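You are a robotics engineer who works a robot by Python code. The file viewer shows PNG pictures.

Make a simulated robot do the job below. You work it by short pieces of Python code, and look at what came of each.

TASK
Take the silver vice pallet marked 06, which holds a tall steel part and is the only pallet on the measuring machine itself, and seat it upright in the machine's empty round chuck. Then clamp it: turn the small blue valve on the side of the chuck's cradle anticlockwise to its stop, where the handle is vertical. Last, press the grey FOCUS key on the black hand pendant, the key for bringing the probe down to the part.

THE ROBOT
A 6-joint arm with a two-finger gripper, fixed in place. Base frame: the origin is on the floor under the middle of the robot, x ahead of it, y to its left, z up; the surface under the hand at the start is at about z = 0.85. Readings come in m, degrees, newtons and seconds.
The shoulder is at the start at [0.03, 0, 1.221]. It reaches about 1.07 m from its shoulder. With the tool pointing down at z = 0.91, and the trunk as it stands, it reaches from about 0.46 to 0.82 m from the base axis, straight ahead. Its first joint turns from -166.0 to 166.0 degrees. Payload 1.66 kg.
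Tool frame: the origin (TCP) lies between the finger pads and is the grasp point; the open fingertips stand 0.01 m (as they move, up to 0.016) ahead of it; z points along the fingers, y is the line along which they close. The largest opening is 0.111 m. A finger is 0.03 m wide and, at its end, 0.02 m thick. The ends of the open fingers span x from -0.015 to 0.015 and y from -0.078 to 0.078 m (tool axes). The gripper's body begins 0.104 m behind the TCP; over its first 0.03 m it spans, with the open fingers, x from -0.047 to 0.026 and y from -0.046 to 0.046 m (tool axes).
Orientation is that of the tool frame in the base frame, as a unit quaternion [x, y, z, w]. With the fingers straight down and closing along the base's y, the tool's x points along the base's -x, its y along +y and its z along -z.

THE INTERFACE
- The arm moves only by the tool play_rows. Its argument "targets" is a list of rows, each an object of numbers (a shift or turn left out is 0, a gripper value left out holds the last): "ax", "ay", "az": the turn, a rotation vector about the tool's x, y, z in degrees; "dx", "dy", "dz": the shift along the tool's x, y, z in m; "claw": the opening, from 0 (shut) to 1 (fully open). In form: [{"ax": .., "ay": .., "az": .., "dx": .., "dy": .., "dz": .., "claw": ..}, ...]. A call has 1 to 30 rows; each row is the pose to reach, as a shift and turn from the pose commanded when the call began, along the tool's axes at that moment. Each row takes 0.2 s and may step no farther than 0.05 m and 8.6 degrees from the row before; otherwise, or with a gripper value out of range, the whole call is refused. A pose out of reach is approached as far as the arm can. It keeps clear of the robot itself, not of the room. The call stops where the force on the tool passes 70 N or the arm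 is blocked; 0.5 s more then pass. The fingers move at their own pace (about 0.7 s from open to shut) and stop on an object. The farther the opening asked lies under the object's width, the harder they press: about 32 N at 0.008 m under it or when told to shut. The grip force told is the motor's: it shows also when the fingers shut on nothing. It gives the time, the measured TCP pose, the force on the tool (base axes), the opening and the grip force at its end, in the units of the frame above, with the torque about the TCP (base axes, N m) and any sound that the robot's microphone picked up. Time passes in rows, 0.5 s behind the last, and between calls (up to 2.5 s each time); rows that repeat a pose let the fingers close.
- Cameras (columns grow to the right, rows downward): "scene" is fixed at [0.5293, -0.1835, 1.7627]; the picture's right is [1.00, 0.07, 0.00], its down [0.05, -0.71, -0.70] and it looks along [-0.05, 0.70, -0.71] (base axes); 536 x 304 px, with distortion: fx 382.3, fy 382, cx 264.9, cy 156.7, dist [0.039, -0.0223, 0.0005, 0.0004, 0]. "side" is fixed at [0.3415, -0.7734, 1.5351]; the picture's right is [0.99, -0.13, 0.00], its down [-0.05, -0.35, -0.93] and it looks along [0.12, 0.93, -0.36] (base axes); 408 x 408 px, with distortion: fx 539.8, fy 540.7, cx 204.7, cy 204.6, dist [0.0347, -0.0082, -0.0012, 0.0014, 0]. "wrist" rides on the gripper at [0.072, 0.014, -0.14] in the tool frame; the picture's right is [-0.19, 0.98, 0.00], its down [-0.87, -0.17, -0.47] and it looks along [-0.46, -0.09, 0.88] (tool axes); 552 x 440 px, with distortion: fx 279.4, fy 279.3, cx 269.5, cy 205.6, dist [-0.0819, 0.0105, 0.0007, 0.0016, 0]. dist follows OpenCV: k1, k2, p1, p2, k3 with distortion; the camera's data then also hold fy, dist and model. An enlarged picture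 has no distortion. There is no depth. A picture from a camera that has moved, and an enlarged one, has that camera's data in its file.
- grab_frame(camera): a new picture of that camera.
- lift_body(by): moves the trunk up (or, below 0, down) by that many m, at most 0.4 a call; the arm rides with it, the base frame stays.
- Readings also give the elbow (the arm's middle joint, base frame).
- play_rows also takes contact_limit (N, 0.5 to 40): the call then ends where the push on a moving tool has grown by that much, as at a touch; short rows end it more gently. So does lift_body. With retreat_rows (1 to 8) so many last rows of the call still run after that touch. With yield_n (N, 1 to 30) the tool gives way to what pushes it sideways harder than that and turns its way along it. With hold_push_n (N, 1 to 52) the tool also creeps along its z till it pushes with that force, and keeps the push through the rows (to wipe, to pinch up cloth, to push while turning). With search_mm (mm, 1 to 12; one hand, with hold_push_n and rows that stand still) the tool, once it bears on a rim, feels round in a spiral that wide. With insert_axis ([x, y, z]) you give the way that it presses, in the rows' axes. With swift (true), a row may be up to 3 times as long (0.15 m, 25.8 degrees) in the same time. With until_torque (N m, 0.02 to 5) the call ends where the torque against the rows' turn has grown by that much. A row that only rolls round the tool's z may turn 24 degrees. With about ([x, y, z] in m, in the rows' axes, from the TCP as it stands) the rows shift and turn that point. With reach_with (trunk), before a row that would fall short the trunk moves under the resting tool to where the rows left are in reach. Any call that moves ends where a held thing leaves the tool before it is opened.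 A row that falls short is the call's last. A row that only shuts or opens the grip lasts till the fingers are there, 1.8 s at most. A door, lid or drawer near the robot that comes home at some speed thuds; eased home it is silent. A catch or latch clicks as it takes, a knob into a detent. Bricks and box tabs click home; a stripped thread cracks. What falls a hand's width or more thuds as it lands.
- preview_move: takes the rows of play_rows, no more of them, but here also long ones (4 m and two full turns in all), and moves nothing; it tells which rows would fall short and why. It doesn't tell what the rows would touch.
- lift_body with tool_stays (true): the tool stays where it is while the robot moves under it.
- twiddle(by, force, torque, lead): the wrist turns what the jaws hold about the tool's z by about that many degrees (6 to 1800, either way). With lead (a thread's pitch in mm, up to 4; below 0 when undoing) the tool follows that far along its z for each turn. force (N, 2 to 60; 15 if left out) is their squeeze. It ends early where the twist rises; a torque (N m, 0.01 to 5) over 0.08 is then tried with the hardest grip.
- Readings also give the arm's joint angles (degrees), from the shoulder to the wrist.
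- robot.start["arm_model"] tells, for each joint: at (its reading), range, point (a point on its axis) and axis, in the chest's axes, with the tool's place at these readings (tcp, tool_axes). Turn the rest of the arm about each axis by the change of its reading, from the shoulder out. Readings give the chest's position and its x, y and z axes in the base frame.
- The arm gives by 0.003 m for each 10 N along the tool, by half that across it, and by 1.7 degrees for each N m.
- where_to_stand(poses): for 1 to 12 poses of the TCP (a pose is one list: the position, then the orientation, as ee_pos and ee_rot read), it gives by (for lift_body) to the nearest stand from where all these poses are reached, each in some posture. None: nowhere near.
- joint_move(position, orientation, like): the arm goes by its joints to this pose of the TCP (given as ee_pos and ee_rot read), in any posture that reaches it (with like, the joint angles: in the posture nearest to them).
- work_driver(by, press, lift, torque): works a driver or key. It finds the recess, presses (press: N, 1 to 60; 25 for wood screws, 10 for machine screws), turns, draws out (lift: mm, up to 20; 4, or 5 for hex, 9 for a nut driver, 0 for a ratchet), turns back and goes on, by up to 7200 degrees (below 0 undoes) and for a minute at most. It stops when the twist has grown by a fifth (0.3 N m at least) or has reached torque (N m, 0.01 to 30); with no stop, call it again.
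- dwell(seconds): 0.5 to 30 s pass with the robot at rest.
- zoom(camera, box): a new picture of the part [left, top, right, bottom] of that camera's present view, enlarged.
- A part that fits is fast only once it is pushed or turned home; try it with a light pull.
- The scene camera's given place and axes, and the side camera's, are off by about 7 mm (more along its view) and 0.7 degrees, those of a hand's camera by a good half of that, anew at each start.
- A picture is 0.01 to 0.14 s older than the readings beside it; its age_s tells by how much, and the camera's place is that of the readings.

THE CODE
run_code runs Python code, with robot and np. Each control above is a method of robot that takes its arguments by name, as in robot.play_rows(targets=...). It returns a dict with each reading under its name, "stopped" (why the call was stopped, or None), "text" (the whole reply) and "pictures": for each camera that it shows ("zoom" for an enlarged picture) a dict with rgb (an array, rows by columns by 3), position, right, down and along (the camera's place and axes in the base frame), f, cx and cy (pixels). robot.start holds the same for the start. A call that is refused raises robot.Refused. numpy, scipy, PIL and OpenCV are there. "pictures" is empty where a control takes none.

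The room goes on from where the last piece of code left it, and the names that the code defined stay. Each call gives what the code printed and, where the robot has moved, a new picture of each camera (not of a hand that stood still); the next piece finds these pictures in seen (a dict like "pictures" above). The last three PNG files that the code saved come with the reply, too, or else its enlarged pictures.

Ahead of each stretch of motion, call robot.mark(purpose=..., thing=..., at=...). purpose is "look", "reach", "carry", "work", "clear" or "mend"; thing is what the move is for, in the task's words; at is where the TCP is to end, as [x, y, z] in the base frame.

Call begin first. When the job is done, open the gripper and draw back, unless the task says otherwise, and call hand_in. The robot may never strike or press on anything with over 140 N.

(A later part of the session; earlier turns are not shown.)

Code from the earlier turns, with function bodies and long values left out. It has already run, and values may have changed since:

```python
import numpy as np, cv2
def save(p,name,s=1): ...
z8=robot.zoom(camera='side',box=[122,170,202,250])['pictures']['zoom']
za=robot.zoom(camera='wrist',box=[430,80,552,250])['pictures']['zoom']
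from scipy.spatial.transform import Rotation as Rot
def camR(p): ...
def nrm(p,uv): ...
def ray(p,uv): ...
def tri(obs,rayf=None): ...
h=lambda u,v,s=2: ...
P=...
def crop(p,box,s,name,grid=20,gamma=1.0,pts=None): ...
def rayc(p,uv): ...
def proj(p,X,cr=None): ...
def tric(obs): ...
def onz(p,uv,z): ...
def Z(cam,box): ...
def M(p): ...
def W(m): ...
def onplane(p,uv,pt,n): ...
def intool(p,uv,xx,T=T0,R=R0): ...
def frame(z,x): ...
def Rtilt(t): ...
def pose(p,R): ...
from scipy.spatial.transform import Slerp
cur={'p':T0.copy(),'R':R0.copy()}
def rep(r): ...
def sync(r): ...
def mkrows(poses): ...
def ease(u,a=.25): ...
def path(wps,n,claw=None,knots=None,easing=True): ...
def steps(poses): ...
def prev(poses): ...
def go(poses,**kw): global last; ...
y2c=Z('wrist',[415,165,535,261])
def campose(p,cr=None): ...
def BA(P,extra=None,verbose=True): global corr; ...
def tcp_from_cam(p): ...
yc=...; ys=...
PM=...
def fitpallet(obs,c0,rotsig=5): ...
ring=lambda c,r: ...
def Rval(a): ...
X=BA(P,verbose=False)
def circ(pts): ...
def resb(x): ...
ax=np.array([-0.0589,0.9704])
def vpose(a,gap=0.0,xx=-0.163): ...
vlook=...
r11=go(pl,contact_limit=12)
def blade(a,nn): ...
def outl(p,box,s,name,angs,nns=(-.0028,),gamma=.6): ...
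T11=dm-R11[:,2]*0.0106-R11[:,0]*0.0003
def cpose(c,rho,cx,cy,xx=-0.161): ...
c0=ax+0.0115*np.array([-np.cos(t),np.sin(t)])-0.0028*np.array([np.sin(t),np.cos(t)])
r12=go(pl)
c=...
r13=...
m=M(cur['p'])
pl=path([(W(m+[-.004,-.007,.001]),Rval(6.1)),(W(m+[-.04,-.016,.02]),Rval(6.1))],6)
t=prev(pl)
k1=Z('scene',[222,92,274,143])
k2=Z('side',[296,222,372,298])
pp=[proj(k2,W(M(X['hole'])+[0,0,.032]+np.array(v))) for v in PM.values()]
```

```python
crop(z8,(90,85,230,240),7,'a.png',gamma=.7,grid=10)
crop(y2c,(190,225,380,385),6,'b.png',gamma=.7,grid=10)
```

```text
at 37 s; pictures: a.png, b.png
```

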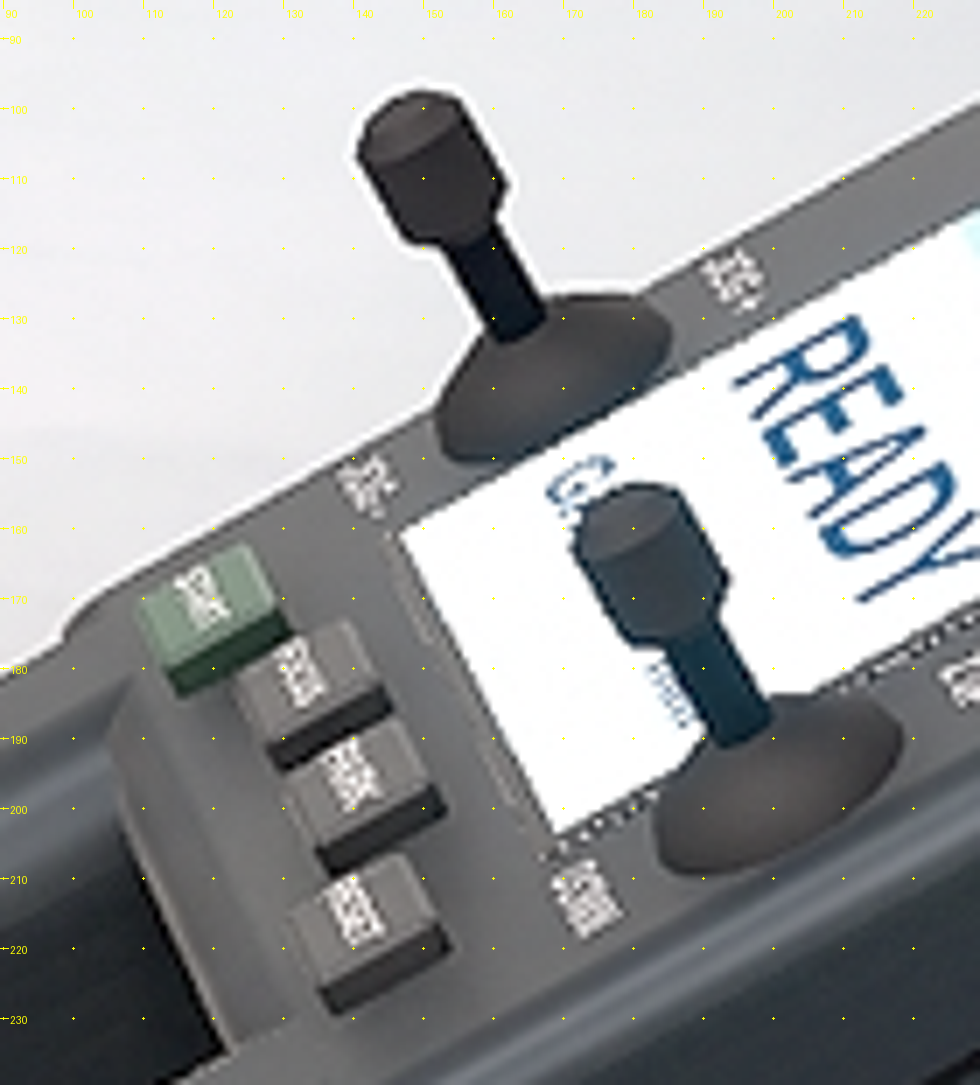

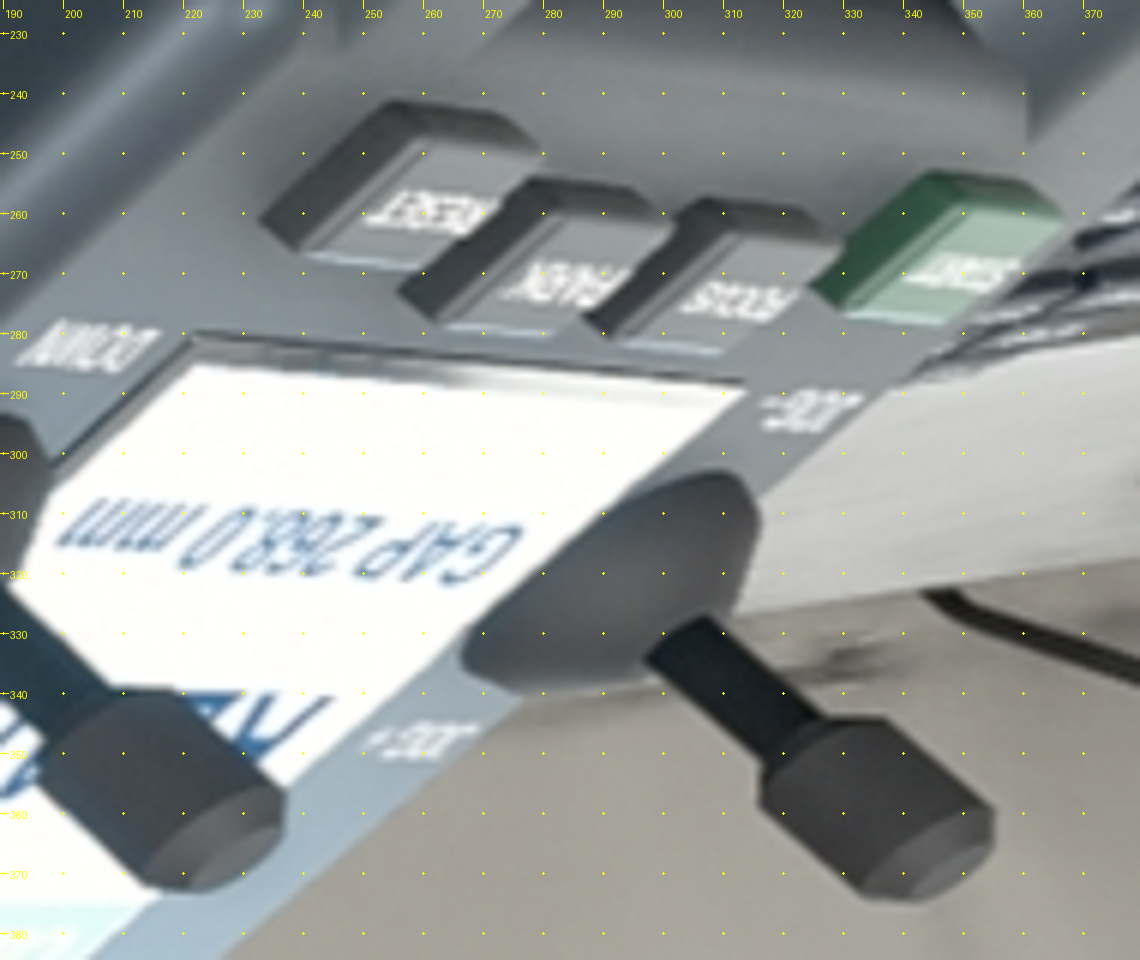

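```python
KP={'f_ur':[(k1,(224.5,120.5)),(za,(450.7,149)),(z8,(138.5,173)),(y2c,(310,283.3))],
'f_ul':[(k1,(225.5,138)),(za,(455,166.5)),(z8,(143.5,182))],
}
# corners of FOCUS: far/near along the row, up/down the slope
KP={'f_far_up':[(k1,(224.5,120.5)),(za,(455,166.5)),(z8,(138.5,173)),(y2c,(310,283.3))],
'f_near_up':[(k1,(225.5,138)),(za,(426,175)),(z8,(143.5,182)),(y2c,(291.5,281.5))],
'f_near_dn':[(k1,(207.5,145.5)),(za,(421.5,157)),(z8,(127.5,191)),(y2c,(312,263.5))],
'f_far_dn':[(k1,(206.7,127.5)),(za,(450.7,149)),(z8,(122.5,181.5)),(y2c,(330,265))],
'scr_far':[(k1,(237.5,98.5)),(za,(485.7,169.7)),(z8,(146.7,160.7))],
'scr_near':[(k1,(241.5,186)),(za,(352.3,207.3)),(z8,(168.8,204))],
'joy_far':[(k1,(242,37)),(z8,(148,103)),(y2c,(346.5,368.5))],
'joy_near':[(k1,(247.5,155)),(z8,(179,159)),(y2c,(228,366)),(za,(371,237.5))]}
P.update(KP);X=BA(P,verbose=False)
pts=np.array([X[k] for k in ['focus','start','park','reset','cal','zero']]);n=np.linalg.svd(pts-pts.mean(0))[2][2];n*=np.sign(n[2])
row=X['start']-X['reset'];row-=n*(row@n);row/=np.linalg.norm(row);ups=np.cross(row,n)
RP=np.array([ups,row,n]).T;print(RP.T)
K0=np.mean([X[k] for k in KP if k.startswith('f_')],0);print('K0',K0)
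PP=lambda x:RP.T@(x-K0)
for k in list(KP)+['focus','start','park','reset','cal','zero','estop']: print(k,PP(X[k])*1000,[round(float(np.linalg.norm(proj(p,X[k])-uv)),1) for p,uv in P[k]])
print('key base',PP(onplane(z8,(130,194.7),X['f_near_dn'],row))*1000,PP(onplane(y2c,(286.5,277.5),X['f_near_up'],row))*1000)
```

```text
scene [ 3.5858 -0.8513 -2.8111] [-0.1367 -0.3634  0.121 ] sd [1.7692 1.3603 1.4036]
side [-3.4464 -0.261  -1.0375] [ 0.2301 -0.0034 -0.1937] sd [1.8063 1.828  1.7996]
wrist [ 0.1052  0.0354 -4.5379] [ 0.1588  0.0675 -0.4128] sd [0.6205 0.5509 0.8185]
v0 [ 0.0735 -0.3575 -0.1876] [ 0.0575  0.0023 -0.0031] sd [0.4225 0.4198 0.413 ]
v1 [0.0134 0.0593 0.0088] [-0.0033 -0.0025 -0.0005] sd [0.4039 0.4067 0.4131]
v2 [-0.8356 -0.121   0.0216] [-0.0232 -0.0199 -0.0425] sd [0.3998 0.3494 0.3283]
v3 [0.3681 0.5227 0.1308] [-0.0281  0.0173 -0.012 ] sd [0.3803 0.3471 0.371 ]
v6 [ 0.1463 -0.5884 -0.5125] [0.0422 0.0003 0.0202] sd [0.3838 0.4462 0.4623]
v7 [-0.0944  0.3889  0.3424] [-0.0244 -0.0077  0.0112] sd [0.3791 0.4175 0.4346]
v9 [0.1655 0.0809 0.0952] [-0.0039  0.0155  0.0001] sd [0.4619 0.4943 0.4986]
[[ 0.8885  0.129   0.4403]
 [-0.1436  0.9896 -0.0001]
 [-0.4358 -0.0631  0.8978]]
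K0 [0.3659 0.8362 0.9286]
f_far_up [5.5735 8.0845 0.0675] [0.4, 0.5, 0.3, 0.2]
f_near_up [ 5.7158 -8.3053 -0.0561] [0.3, 0.5, 0.3, 0.3]
f_near_dn [-5.6215 -8.2522  0.0383] [0.5, 0.3, 0.2, 0.6]
f_far_dn [-5.6677  8.4731 -0.0497] [0.6, 0.4, 0.6, 0.7]
scr_far [13.4431 26.0128 -2.6559] [0.3, 0.1, 0.1]
scr_near [ 13.0126 -51.7186  -2.7373] [0.3, 0.1, 0.3]
joy_far [32.1454 39.8306 26.0449] [0.9, 0.9, 1.0]
joy_near [ 31.6743 -66.0205  26.2476] [1.1, 0.9, 1.1, 0.2]
focus [0.0094 0.5924 0.3902] [0.4, 0.5, 0.0, 0.2]
start [-4.9735 27.5664  0.2773] [0.4, 0.4, 0.2, 0.1]
park [ -0.1866 -25.5128   0.5148] [0.5, 0.4, 0.2, 0.1]
reset [ -4.9735 -52.2447   0.1352] [0.2, 0.2, 0.4, 0.1]
cal [95.0557 14.9517  0.1619] [0.9, 0.6, 0.2, 1.0]
zero [95.1978 -9.2397  0.4783] [0.5, 0.3, 0.1]
estop [126.4508 -52.9732  18.1818] [0.7, 0.8, 0.5]
key base [-5.5692 -8.2522 -2.9486] [ 5.6335 -8.3053 -2.5969]
at 37 s; pictures: none, as the robot has not moved
```

```python
LEAN=np.radians(26)
Rk=frame(-n*np.cos(LEAN)+row*np.sin(LEAN),-ups)
print('tool y in pendant',RP.T@Rk[:,1])
sy=-np.sign(Rk[:,1]@row)
tipc=np.array([0,sy*0.015,0.0115])
def kpose(hh,du=-0.001,dr=0): return K0+hh*n+du*ups+dr*row-Rk@tipc,Rk
slk=Slerp([0,1],Rot.from_matrix([cur['R'],Rk]))
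wps=[(np.array([0.46,0.47,1.05]),slk(.35).as_matrix()),(np.array([0.36,0.69,1.045]),slk(.8).as_matrix()),(kpose(.06,-.003,-.02)[0],Rk),kpose(0.018)]
pl=path(wps,22)
for q in pl: print(q[0].round(3),'M',M(q[0]).round(3),'wristM',M(q[0]-.25*q[1][:,2]).round(3),'P',PP(q[0]).round(3))
t=prev(pl);t=prev(pl+[kpose(-.006)])
```

```text
tool y in pendant [0.     0.8988 0.4384]
[0.562 0.342 1.011] M [-0.204 -0.093  1.011] wristM [-0.454 -0.093  1.014] P [ 0.147 -0.517  0.02 ]
[0.556 0.348 1.014] M [-0.213 -0.093  1.014] wristM [-0.462 -0.092  1.025] P [ 0.144 -0.51   0.025]
[0.546 0.359 1.019] M [-0.227 -0.092  1.019] wristM [-0.476 -0.092  1.044] P [ 0.139 -0.498  0.033]
[0.533 0.374 1.026] M [-0.247 -0.091  1.026] wristM [-0.493 -0.092  1.07 ] P [ 0.132 -0.482  0.044]
[0.517 0.394 1.034] M [-0.272 -0.088  1.034] wristM [-0.513 -0.091  1.102] P [ 0.124 -0.46   0.057]
[0.498 0.418 1.043] M [-0.303 -0.084  1.043] wristM [-0.535 -0.092  1.137] P [ 0.113 -0.432  0.071]
[0.478 0.444 1.048] M [-0.335 -0.079  1.048] wristM [-0.554 -0.093  1.169] P [ 0.102 -0.404  0.083]
[0.459 0.471 1.05 ] M [-0.368 -0.074  1.05 ] wristM [-0.571 -0.096  1.195] P [ 0.089 -0.375  0.091]
[0.441 0.5   1.05 ] M [-0.401 -0.067  1.05 ] wristM [-0.585 -0.098  1.216] P [ 0.077 -0.344  0.098]
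[0.424 0.53  1.05 ] M [-0.435 -0.057  1.05 ] wristM [-0.598 -0.099  1.234] P [ 0.065 -0.311  0.103]
[0.408 0.563 1.049] M [-0.469 -0.045  1.049] wristM [-0.609 -0.099  1.249] P [ 0.056 -0.276  0.107]
[0.394 0.597 1.048] M [-0.503 -0.031  1.048] wristM [-0.619 -0.098  1.26 ] P [ 0.047 -0.24   0.11 ]
[0.381 0.632 1.047] M [-0.537 -0.016  1.047] wristM [-0.628 -0.096  1.266] P [ 0.039 -0.204  0.113]
[0.368 0.667 1.046] M [-0.571  0.     1.046] wristM [-0.635 -0.094  1.268] P [ 0.032 -0.167  0.115]
[0.355 0.703 1.044] M [-0.605  0.016  1.044] wristM [-0.644 -0.091  1.266] P [ 0.024 -0.13   0.116]
[0.34  0.745 1.035] M [-0.645  0.035  1.035] wristM [-0.662 -0.085  1.253] P [ 0.012 -0.087  0.112]
[0.329 0.785 1.019] M [-0.682  0.056  1.019] wristM [-0.677 -0.075  1.231] P [ 0.001 -0.045  0.1  ]
[0.329 0.812 1.003] M [-0.701  0.075  1.003] wristM [-0.679 -0.067  1.208] P [-0.004 -0.018  0.084]
[0.336 0.826 0.988] M [-0.706  0.089  0.988] wristM [-0.678 -0.055  1.19 ] P [-0.002 -0.006  0.067]
[0.342 0.835 0.973] M [-0.708  0.101  0.973] wristM [-0.679 -0.044  1.175] P [-0.002  0.002  0.05 ]
[0.347 0.841 0.963] M [-0.708  0.108  0.963] wristM [-0.68  -0.037  1.165] P [-0.001  0.007  0.039]
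[0.349 0.842 0.96 ] M [-0.708  0.11   0.96 ] wristM [-0.68  -0.035  1.161] P [-0.001  0.008  0.035]
steps (np.float64(0.04546345274195342), np.float64(7.799819846394686))
every row is in reach
steps (np.float64(0.04546345274195342), np.float64(7.799819846394686))
every row is in reach
at 37 s; pictures: scene, wrist, side
```

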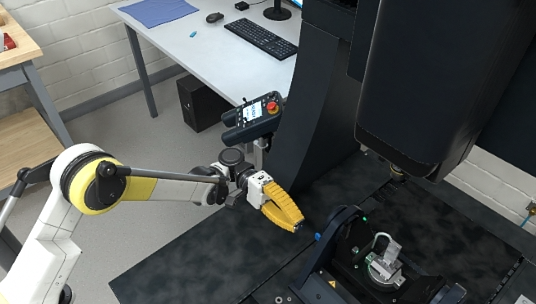

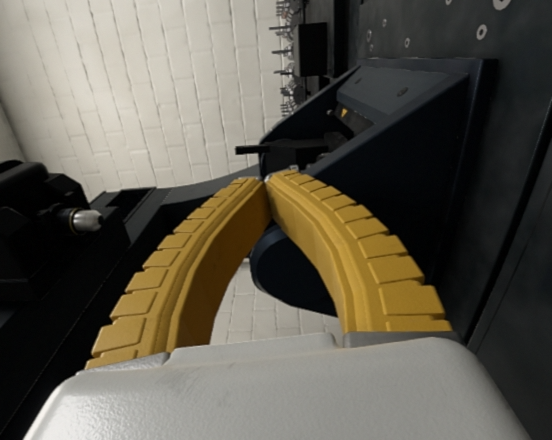

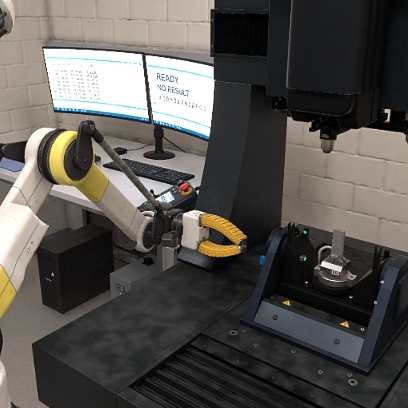

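```python
pl=path(wps,25)
robot.mark(purpose='reach',thing='grey FOCUS key on the hand pendant',at=[float(a) for a in kpose(0)[0]])
r15=go(pl)
def klook(v):
    global kw,kc,ks
    kw=Z('wrist',[160,90,360,250]);kw['view']=v;kc=Z('scene',[208,88,274,146]);ks=Z('side',[115,168,185,238])
    kk=[k for k in KP]+['start','park','reset']
    crop(ks,(0,0,408,408),2,'a.png',gamma=.7,grid=40);crop(kc,(0,0,536,306),2,'b.png',gamma=.7,grid=40);crop(kw,(0,0,552,440),2,'c.png',gamma=.7,grid=40,pts=[proj(kw,X[k]) for k in kk])
klook('v15')
```

```text
{'stopped': None, 't': 42.4, 'ee_pos': [0.3502, 0.8436, 0.958], 'ee_rot': [-0.12, 0.944, 0.234, 0.201], 'ft_force': [1.0, 0.6, -0.6], 'moment': [0.01, -0.01, -0.01], 'gripper_width': 0.0, 'grip_force': 22.0, 'joint angles': [-71.7, 58.4, 0.0, 99.4, -10.9, 55.5, 60.7], 'trunk travel left (down, up)': [-0.018, 0.572]}
["joints allow a turn about the tool's z of: [110.0, -230.0]"]
M [-0.7083  0.1122  0.958 ] err mm [ 1.6266  1.4114 -1.5147] rot err [ 0.0037  0.3629 -0.0188]
at 42 s; pictures: scene, wrist, side, a.png, b.png, c.png
```

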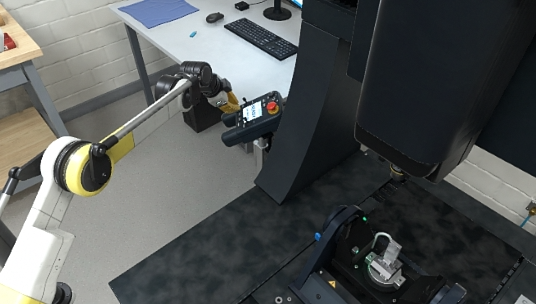

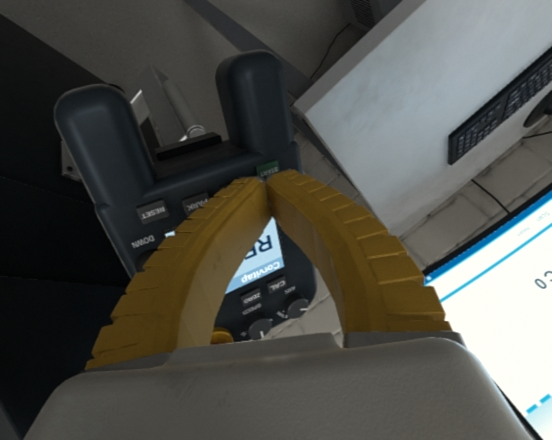

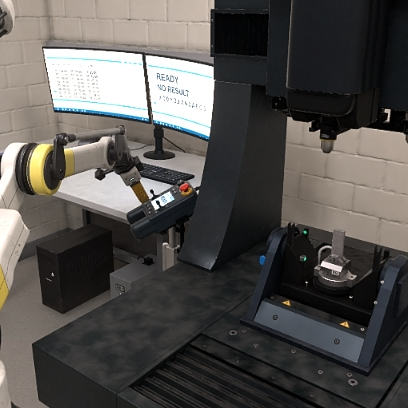

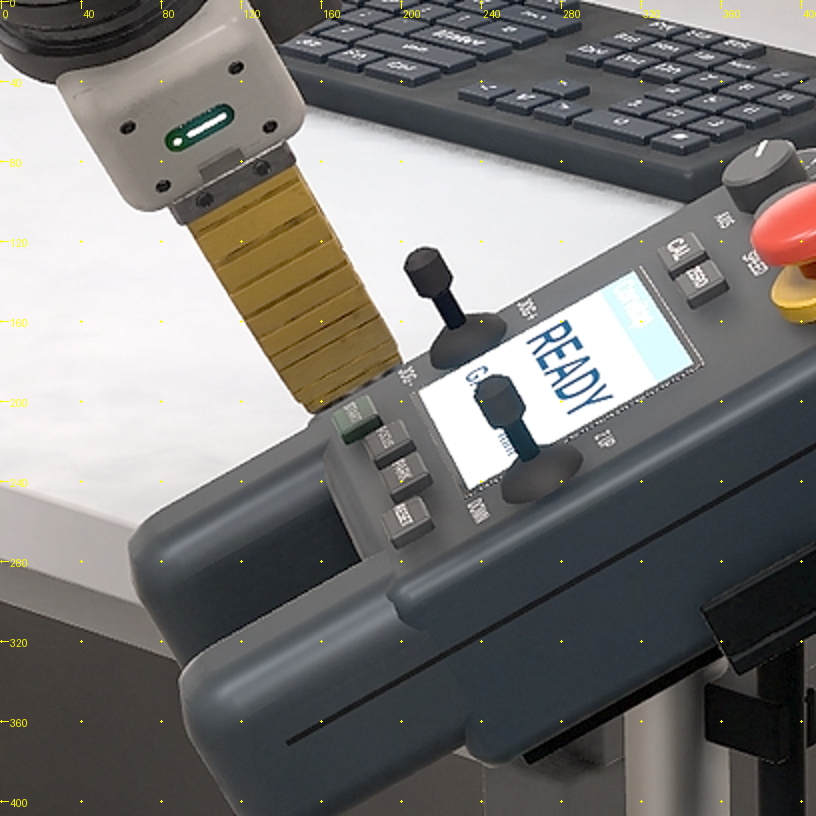

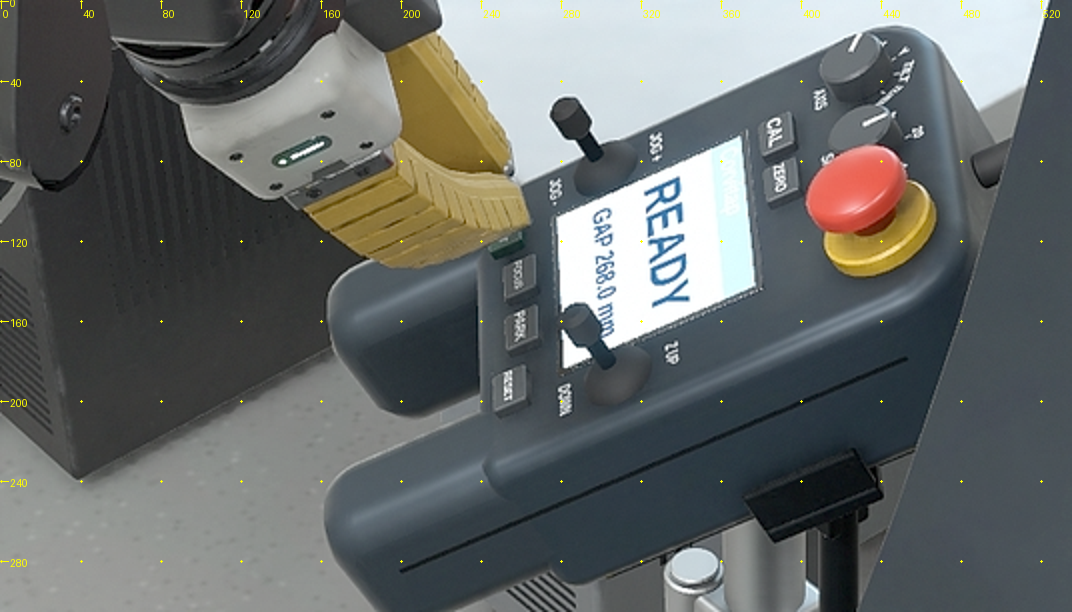

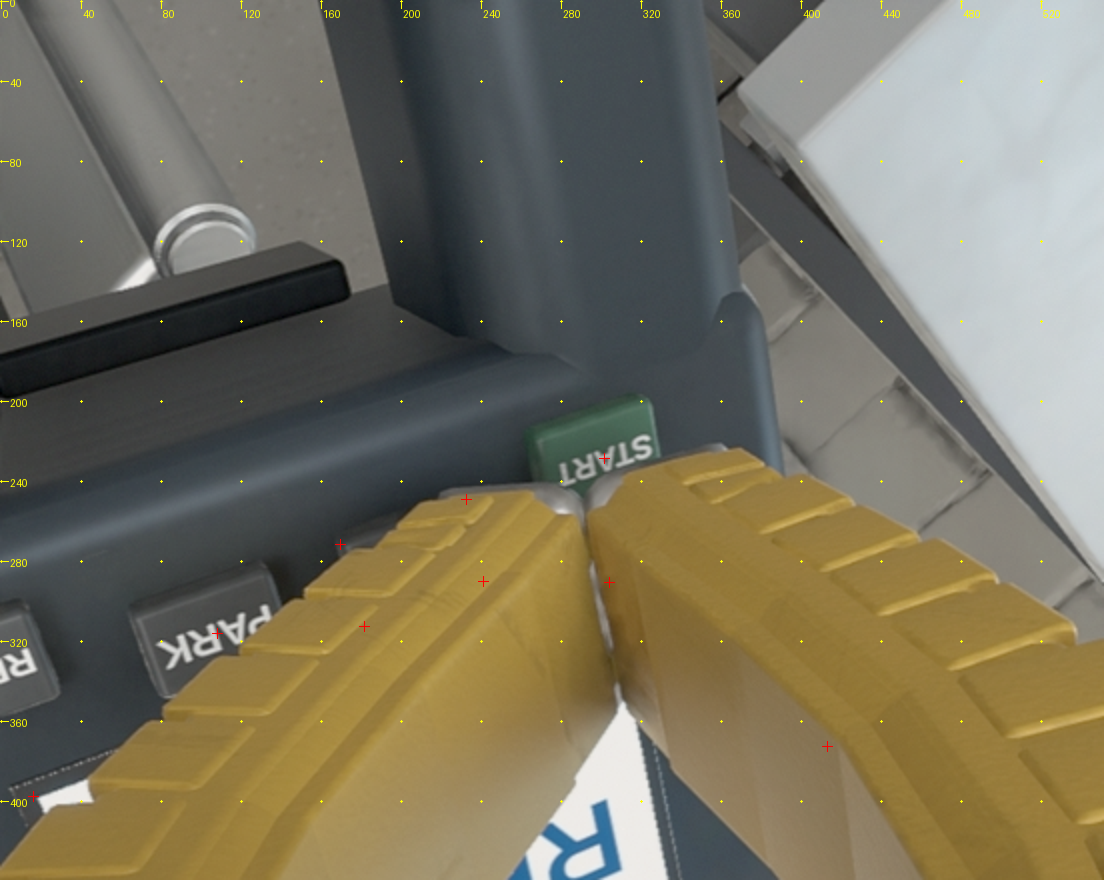

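```python
T15,R15=tcp_from_cam(dict(seen['wrist']))
e_cam=PP(T15+R15@tipc);e_rd=PP(np.array(r15['ee_pos'])+Rk@tipc);e_cmd=PP(cur['p']+Rk@tipc)
print(e_cam*1000,e_rd*1000,e_cmd*1000)
cn,e=tric([(kw,(221,245)),(ks,(158,207))]);print('nail corner',PP(cn)*1000,e)
off=(e_cam+e_rd)/2-e_cmd
assert np.abs(off).max()<0.004
du=-0.001-off[0];dr=-off[1]
hs=[.013,.009,.006,.004,.002,.0005,-.001,-.0025,-.004,-.0055,-.007]
pl=[kpose(hh-off[2],du,dr) for hh in hs]+[kpose(hs[-1]-off[2]+d,du,dr) for d in (.004,.012,.022,.028)]
robot.mark(purpose='work',thing='grey FOCUS key on the hand pendant',at=[float(a) for a in kpose(-.002)[0]])
r16=go(pl,contact_limit=8,retreat_rows=4)
print(PP(np.array(r16['ee_pos'])+Rk@tipc)*1000)
m1=Z('side',[140,50,220,140]);m2=Z('scene',[212,85,292,155]);m3=Z('side',[250,90,408,310])
```

```text
[-0.4334  1.8097 15.5011] [-0.0397  1.1633 15.8421] [-1. -0. 18.]
nail corner [-13.4032   1.7126  15.6342] [0.4, 0.4]
{'stopped': None, 't': 46.2, 'ee_pos': [0.3474, 0.8425, 0.961], 'ee_rot': [-0.12, 0.944, 0.233, 0.201], 'ft_force': [0.0, 0.1, -0.4], 'moment': [-0.01, -0.02, 0.01], 'gripper_width': 0.0, 'grip_force': 22.6, 'joint angles': [-71.8, 57.8, 0.0, 99.3, -10.9, 55.6, 60.8], 'trunk travel left (down, up)': [-0.018, 0.572]}
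["joints allow a turn about the tool's z of: [110.0, -230.0]", 'heard: click, click']
M [-0.7095  0.1095  0.961 ] err mm [ 1.6135  2.2174 -2.9627] rot err [ 0.1118  0.3766 -0.0422]
[-1.3484  0.4765 19.8252]
at 47 s; pictures: scene, wrist, side, 135_zoom.png, 136_zoom.png, 137_zoom.png
```

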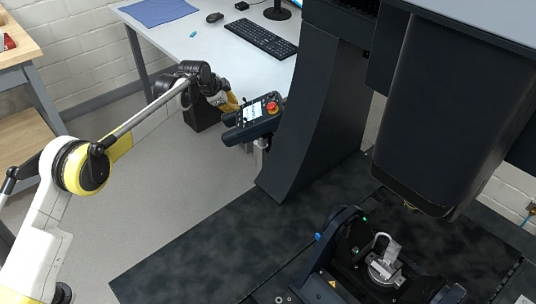

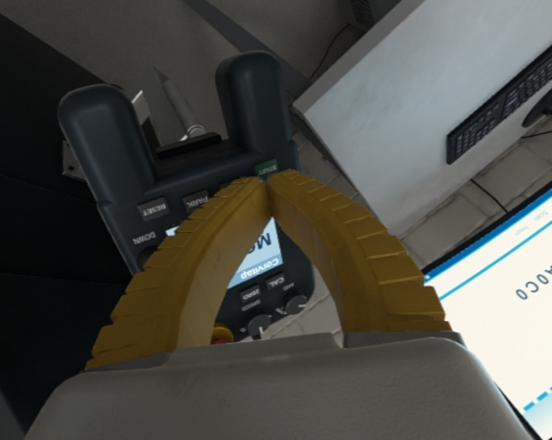

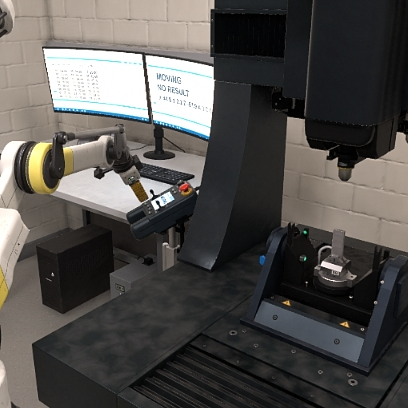

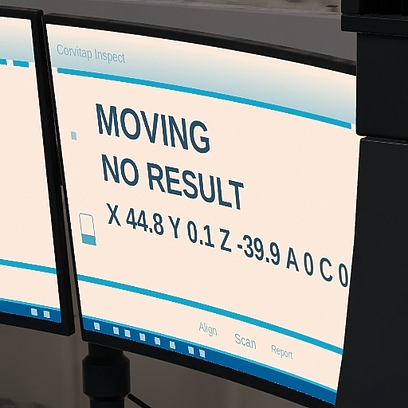

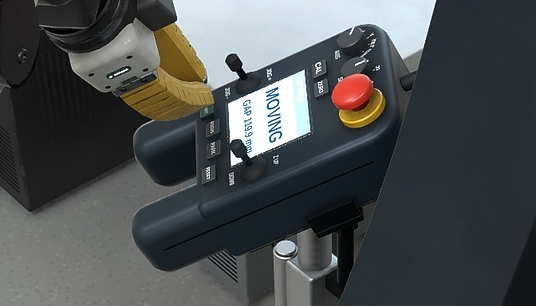

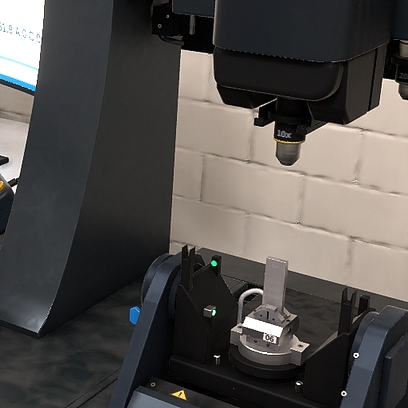

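```python
endp=cur['p']+0.12*n-0.09*row
pl=path([(cur['p']+0.05*n-0.012*row,Rk),(endp,Rk)],10,claw=lambda s:0.0 if s<0.4 else 1.0)
t=prev(pl)
robot.mark(purpose='clear',thing='hand pendant',at=[float(a) for a in endp])
if 'every row' in t: r17=go(pl)
```

```text
steps (np.float64(0.021716051963258355), np.float64(3.369269521147608e-15))
every row is in reach
{'stopped': None, 't': 50.8, 'ee_pos': [0.3092, 0.7453, 1.0718], 'ee_rot': [-0.117, 0.943, 0.234, 0.204], 'ft_force': [0.6, 0.6, -0.7], 'moment': [-0.01, -0.03, -0.01], 'gripper_width': 0.1108, 'grip_force': 0.1, 'joint angles': [-72.5, 34.5, 0.0, 99.4, -11.7, 55.6, 62.1], 'trunk travel left (down, up)': [-0.018, 0.572]}
["joints allow a turn about the tool's z of: [110.0, -230.0]"]
M [-0.6678  0.0137  1.0718] err mm [2.7807 1.6612 0.0866] rot err [ 0.0879 -0.0651  0.2112]
at 51 s; pictures: scene, wrist, side
```

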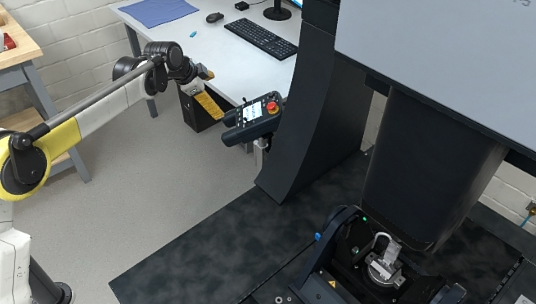

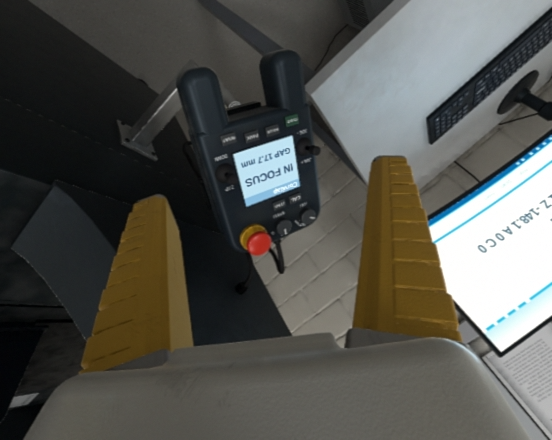

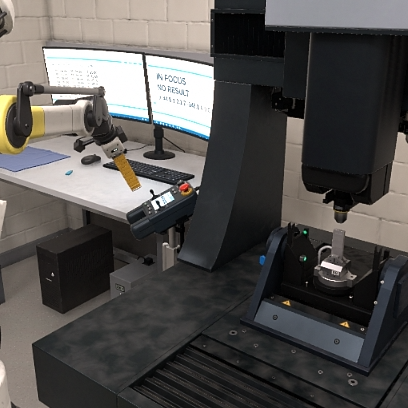

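```python
f1=Z('side',[245,180,385,320]);f2=Z('scene',[212,85,292,155]);yc=Z('scene',[285,210,345,261])
save(f1,'a.png',2);save(f2,'b.png',2);outl(yc,(255,130,320,190),8,'c.png',[90])
```

```text
at 51 s; pictures: a.png, b.png, c.png
```

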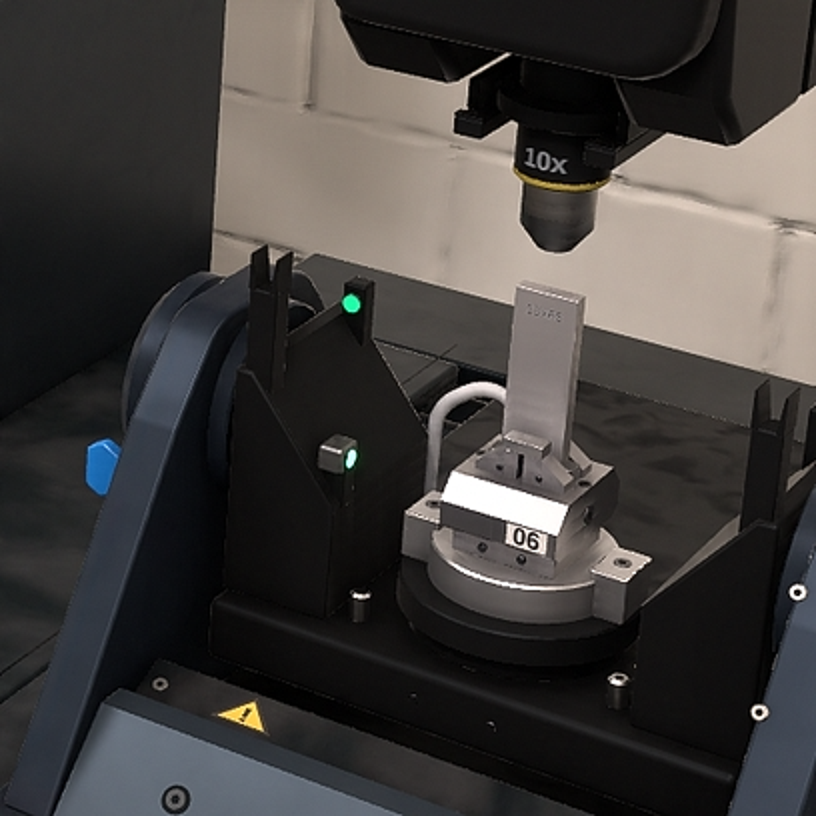

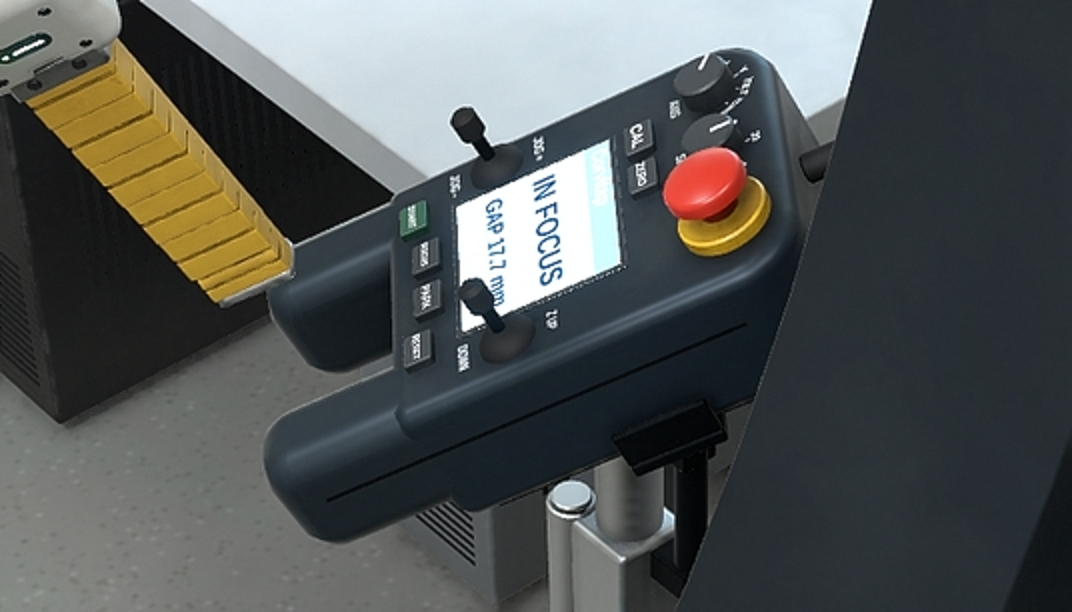

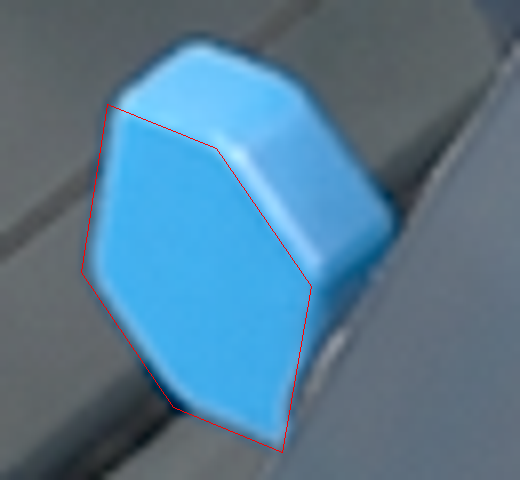

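Request:
hand_in()

```text
Handed in.
```

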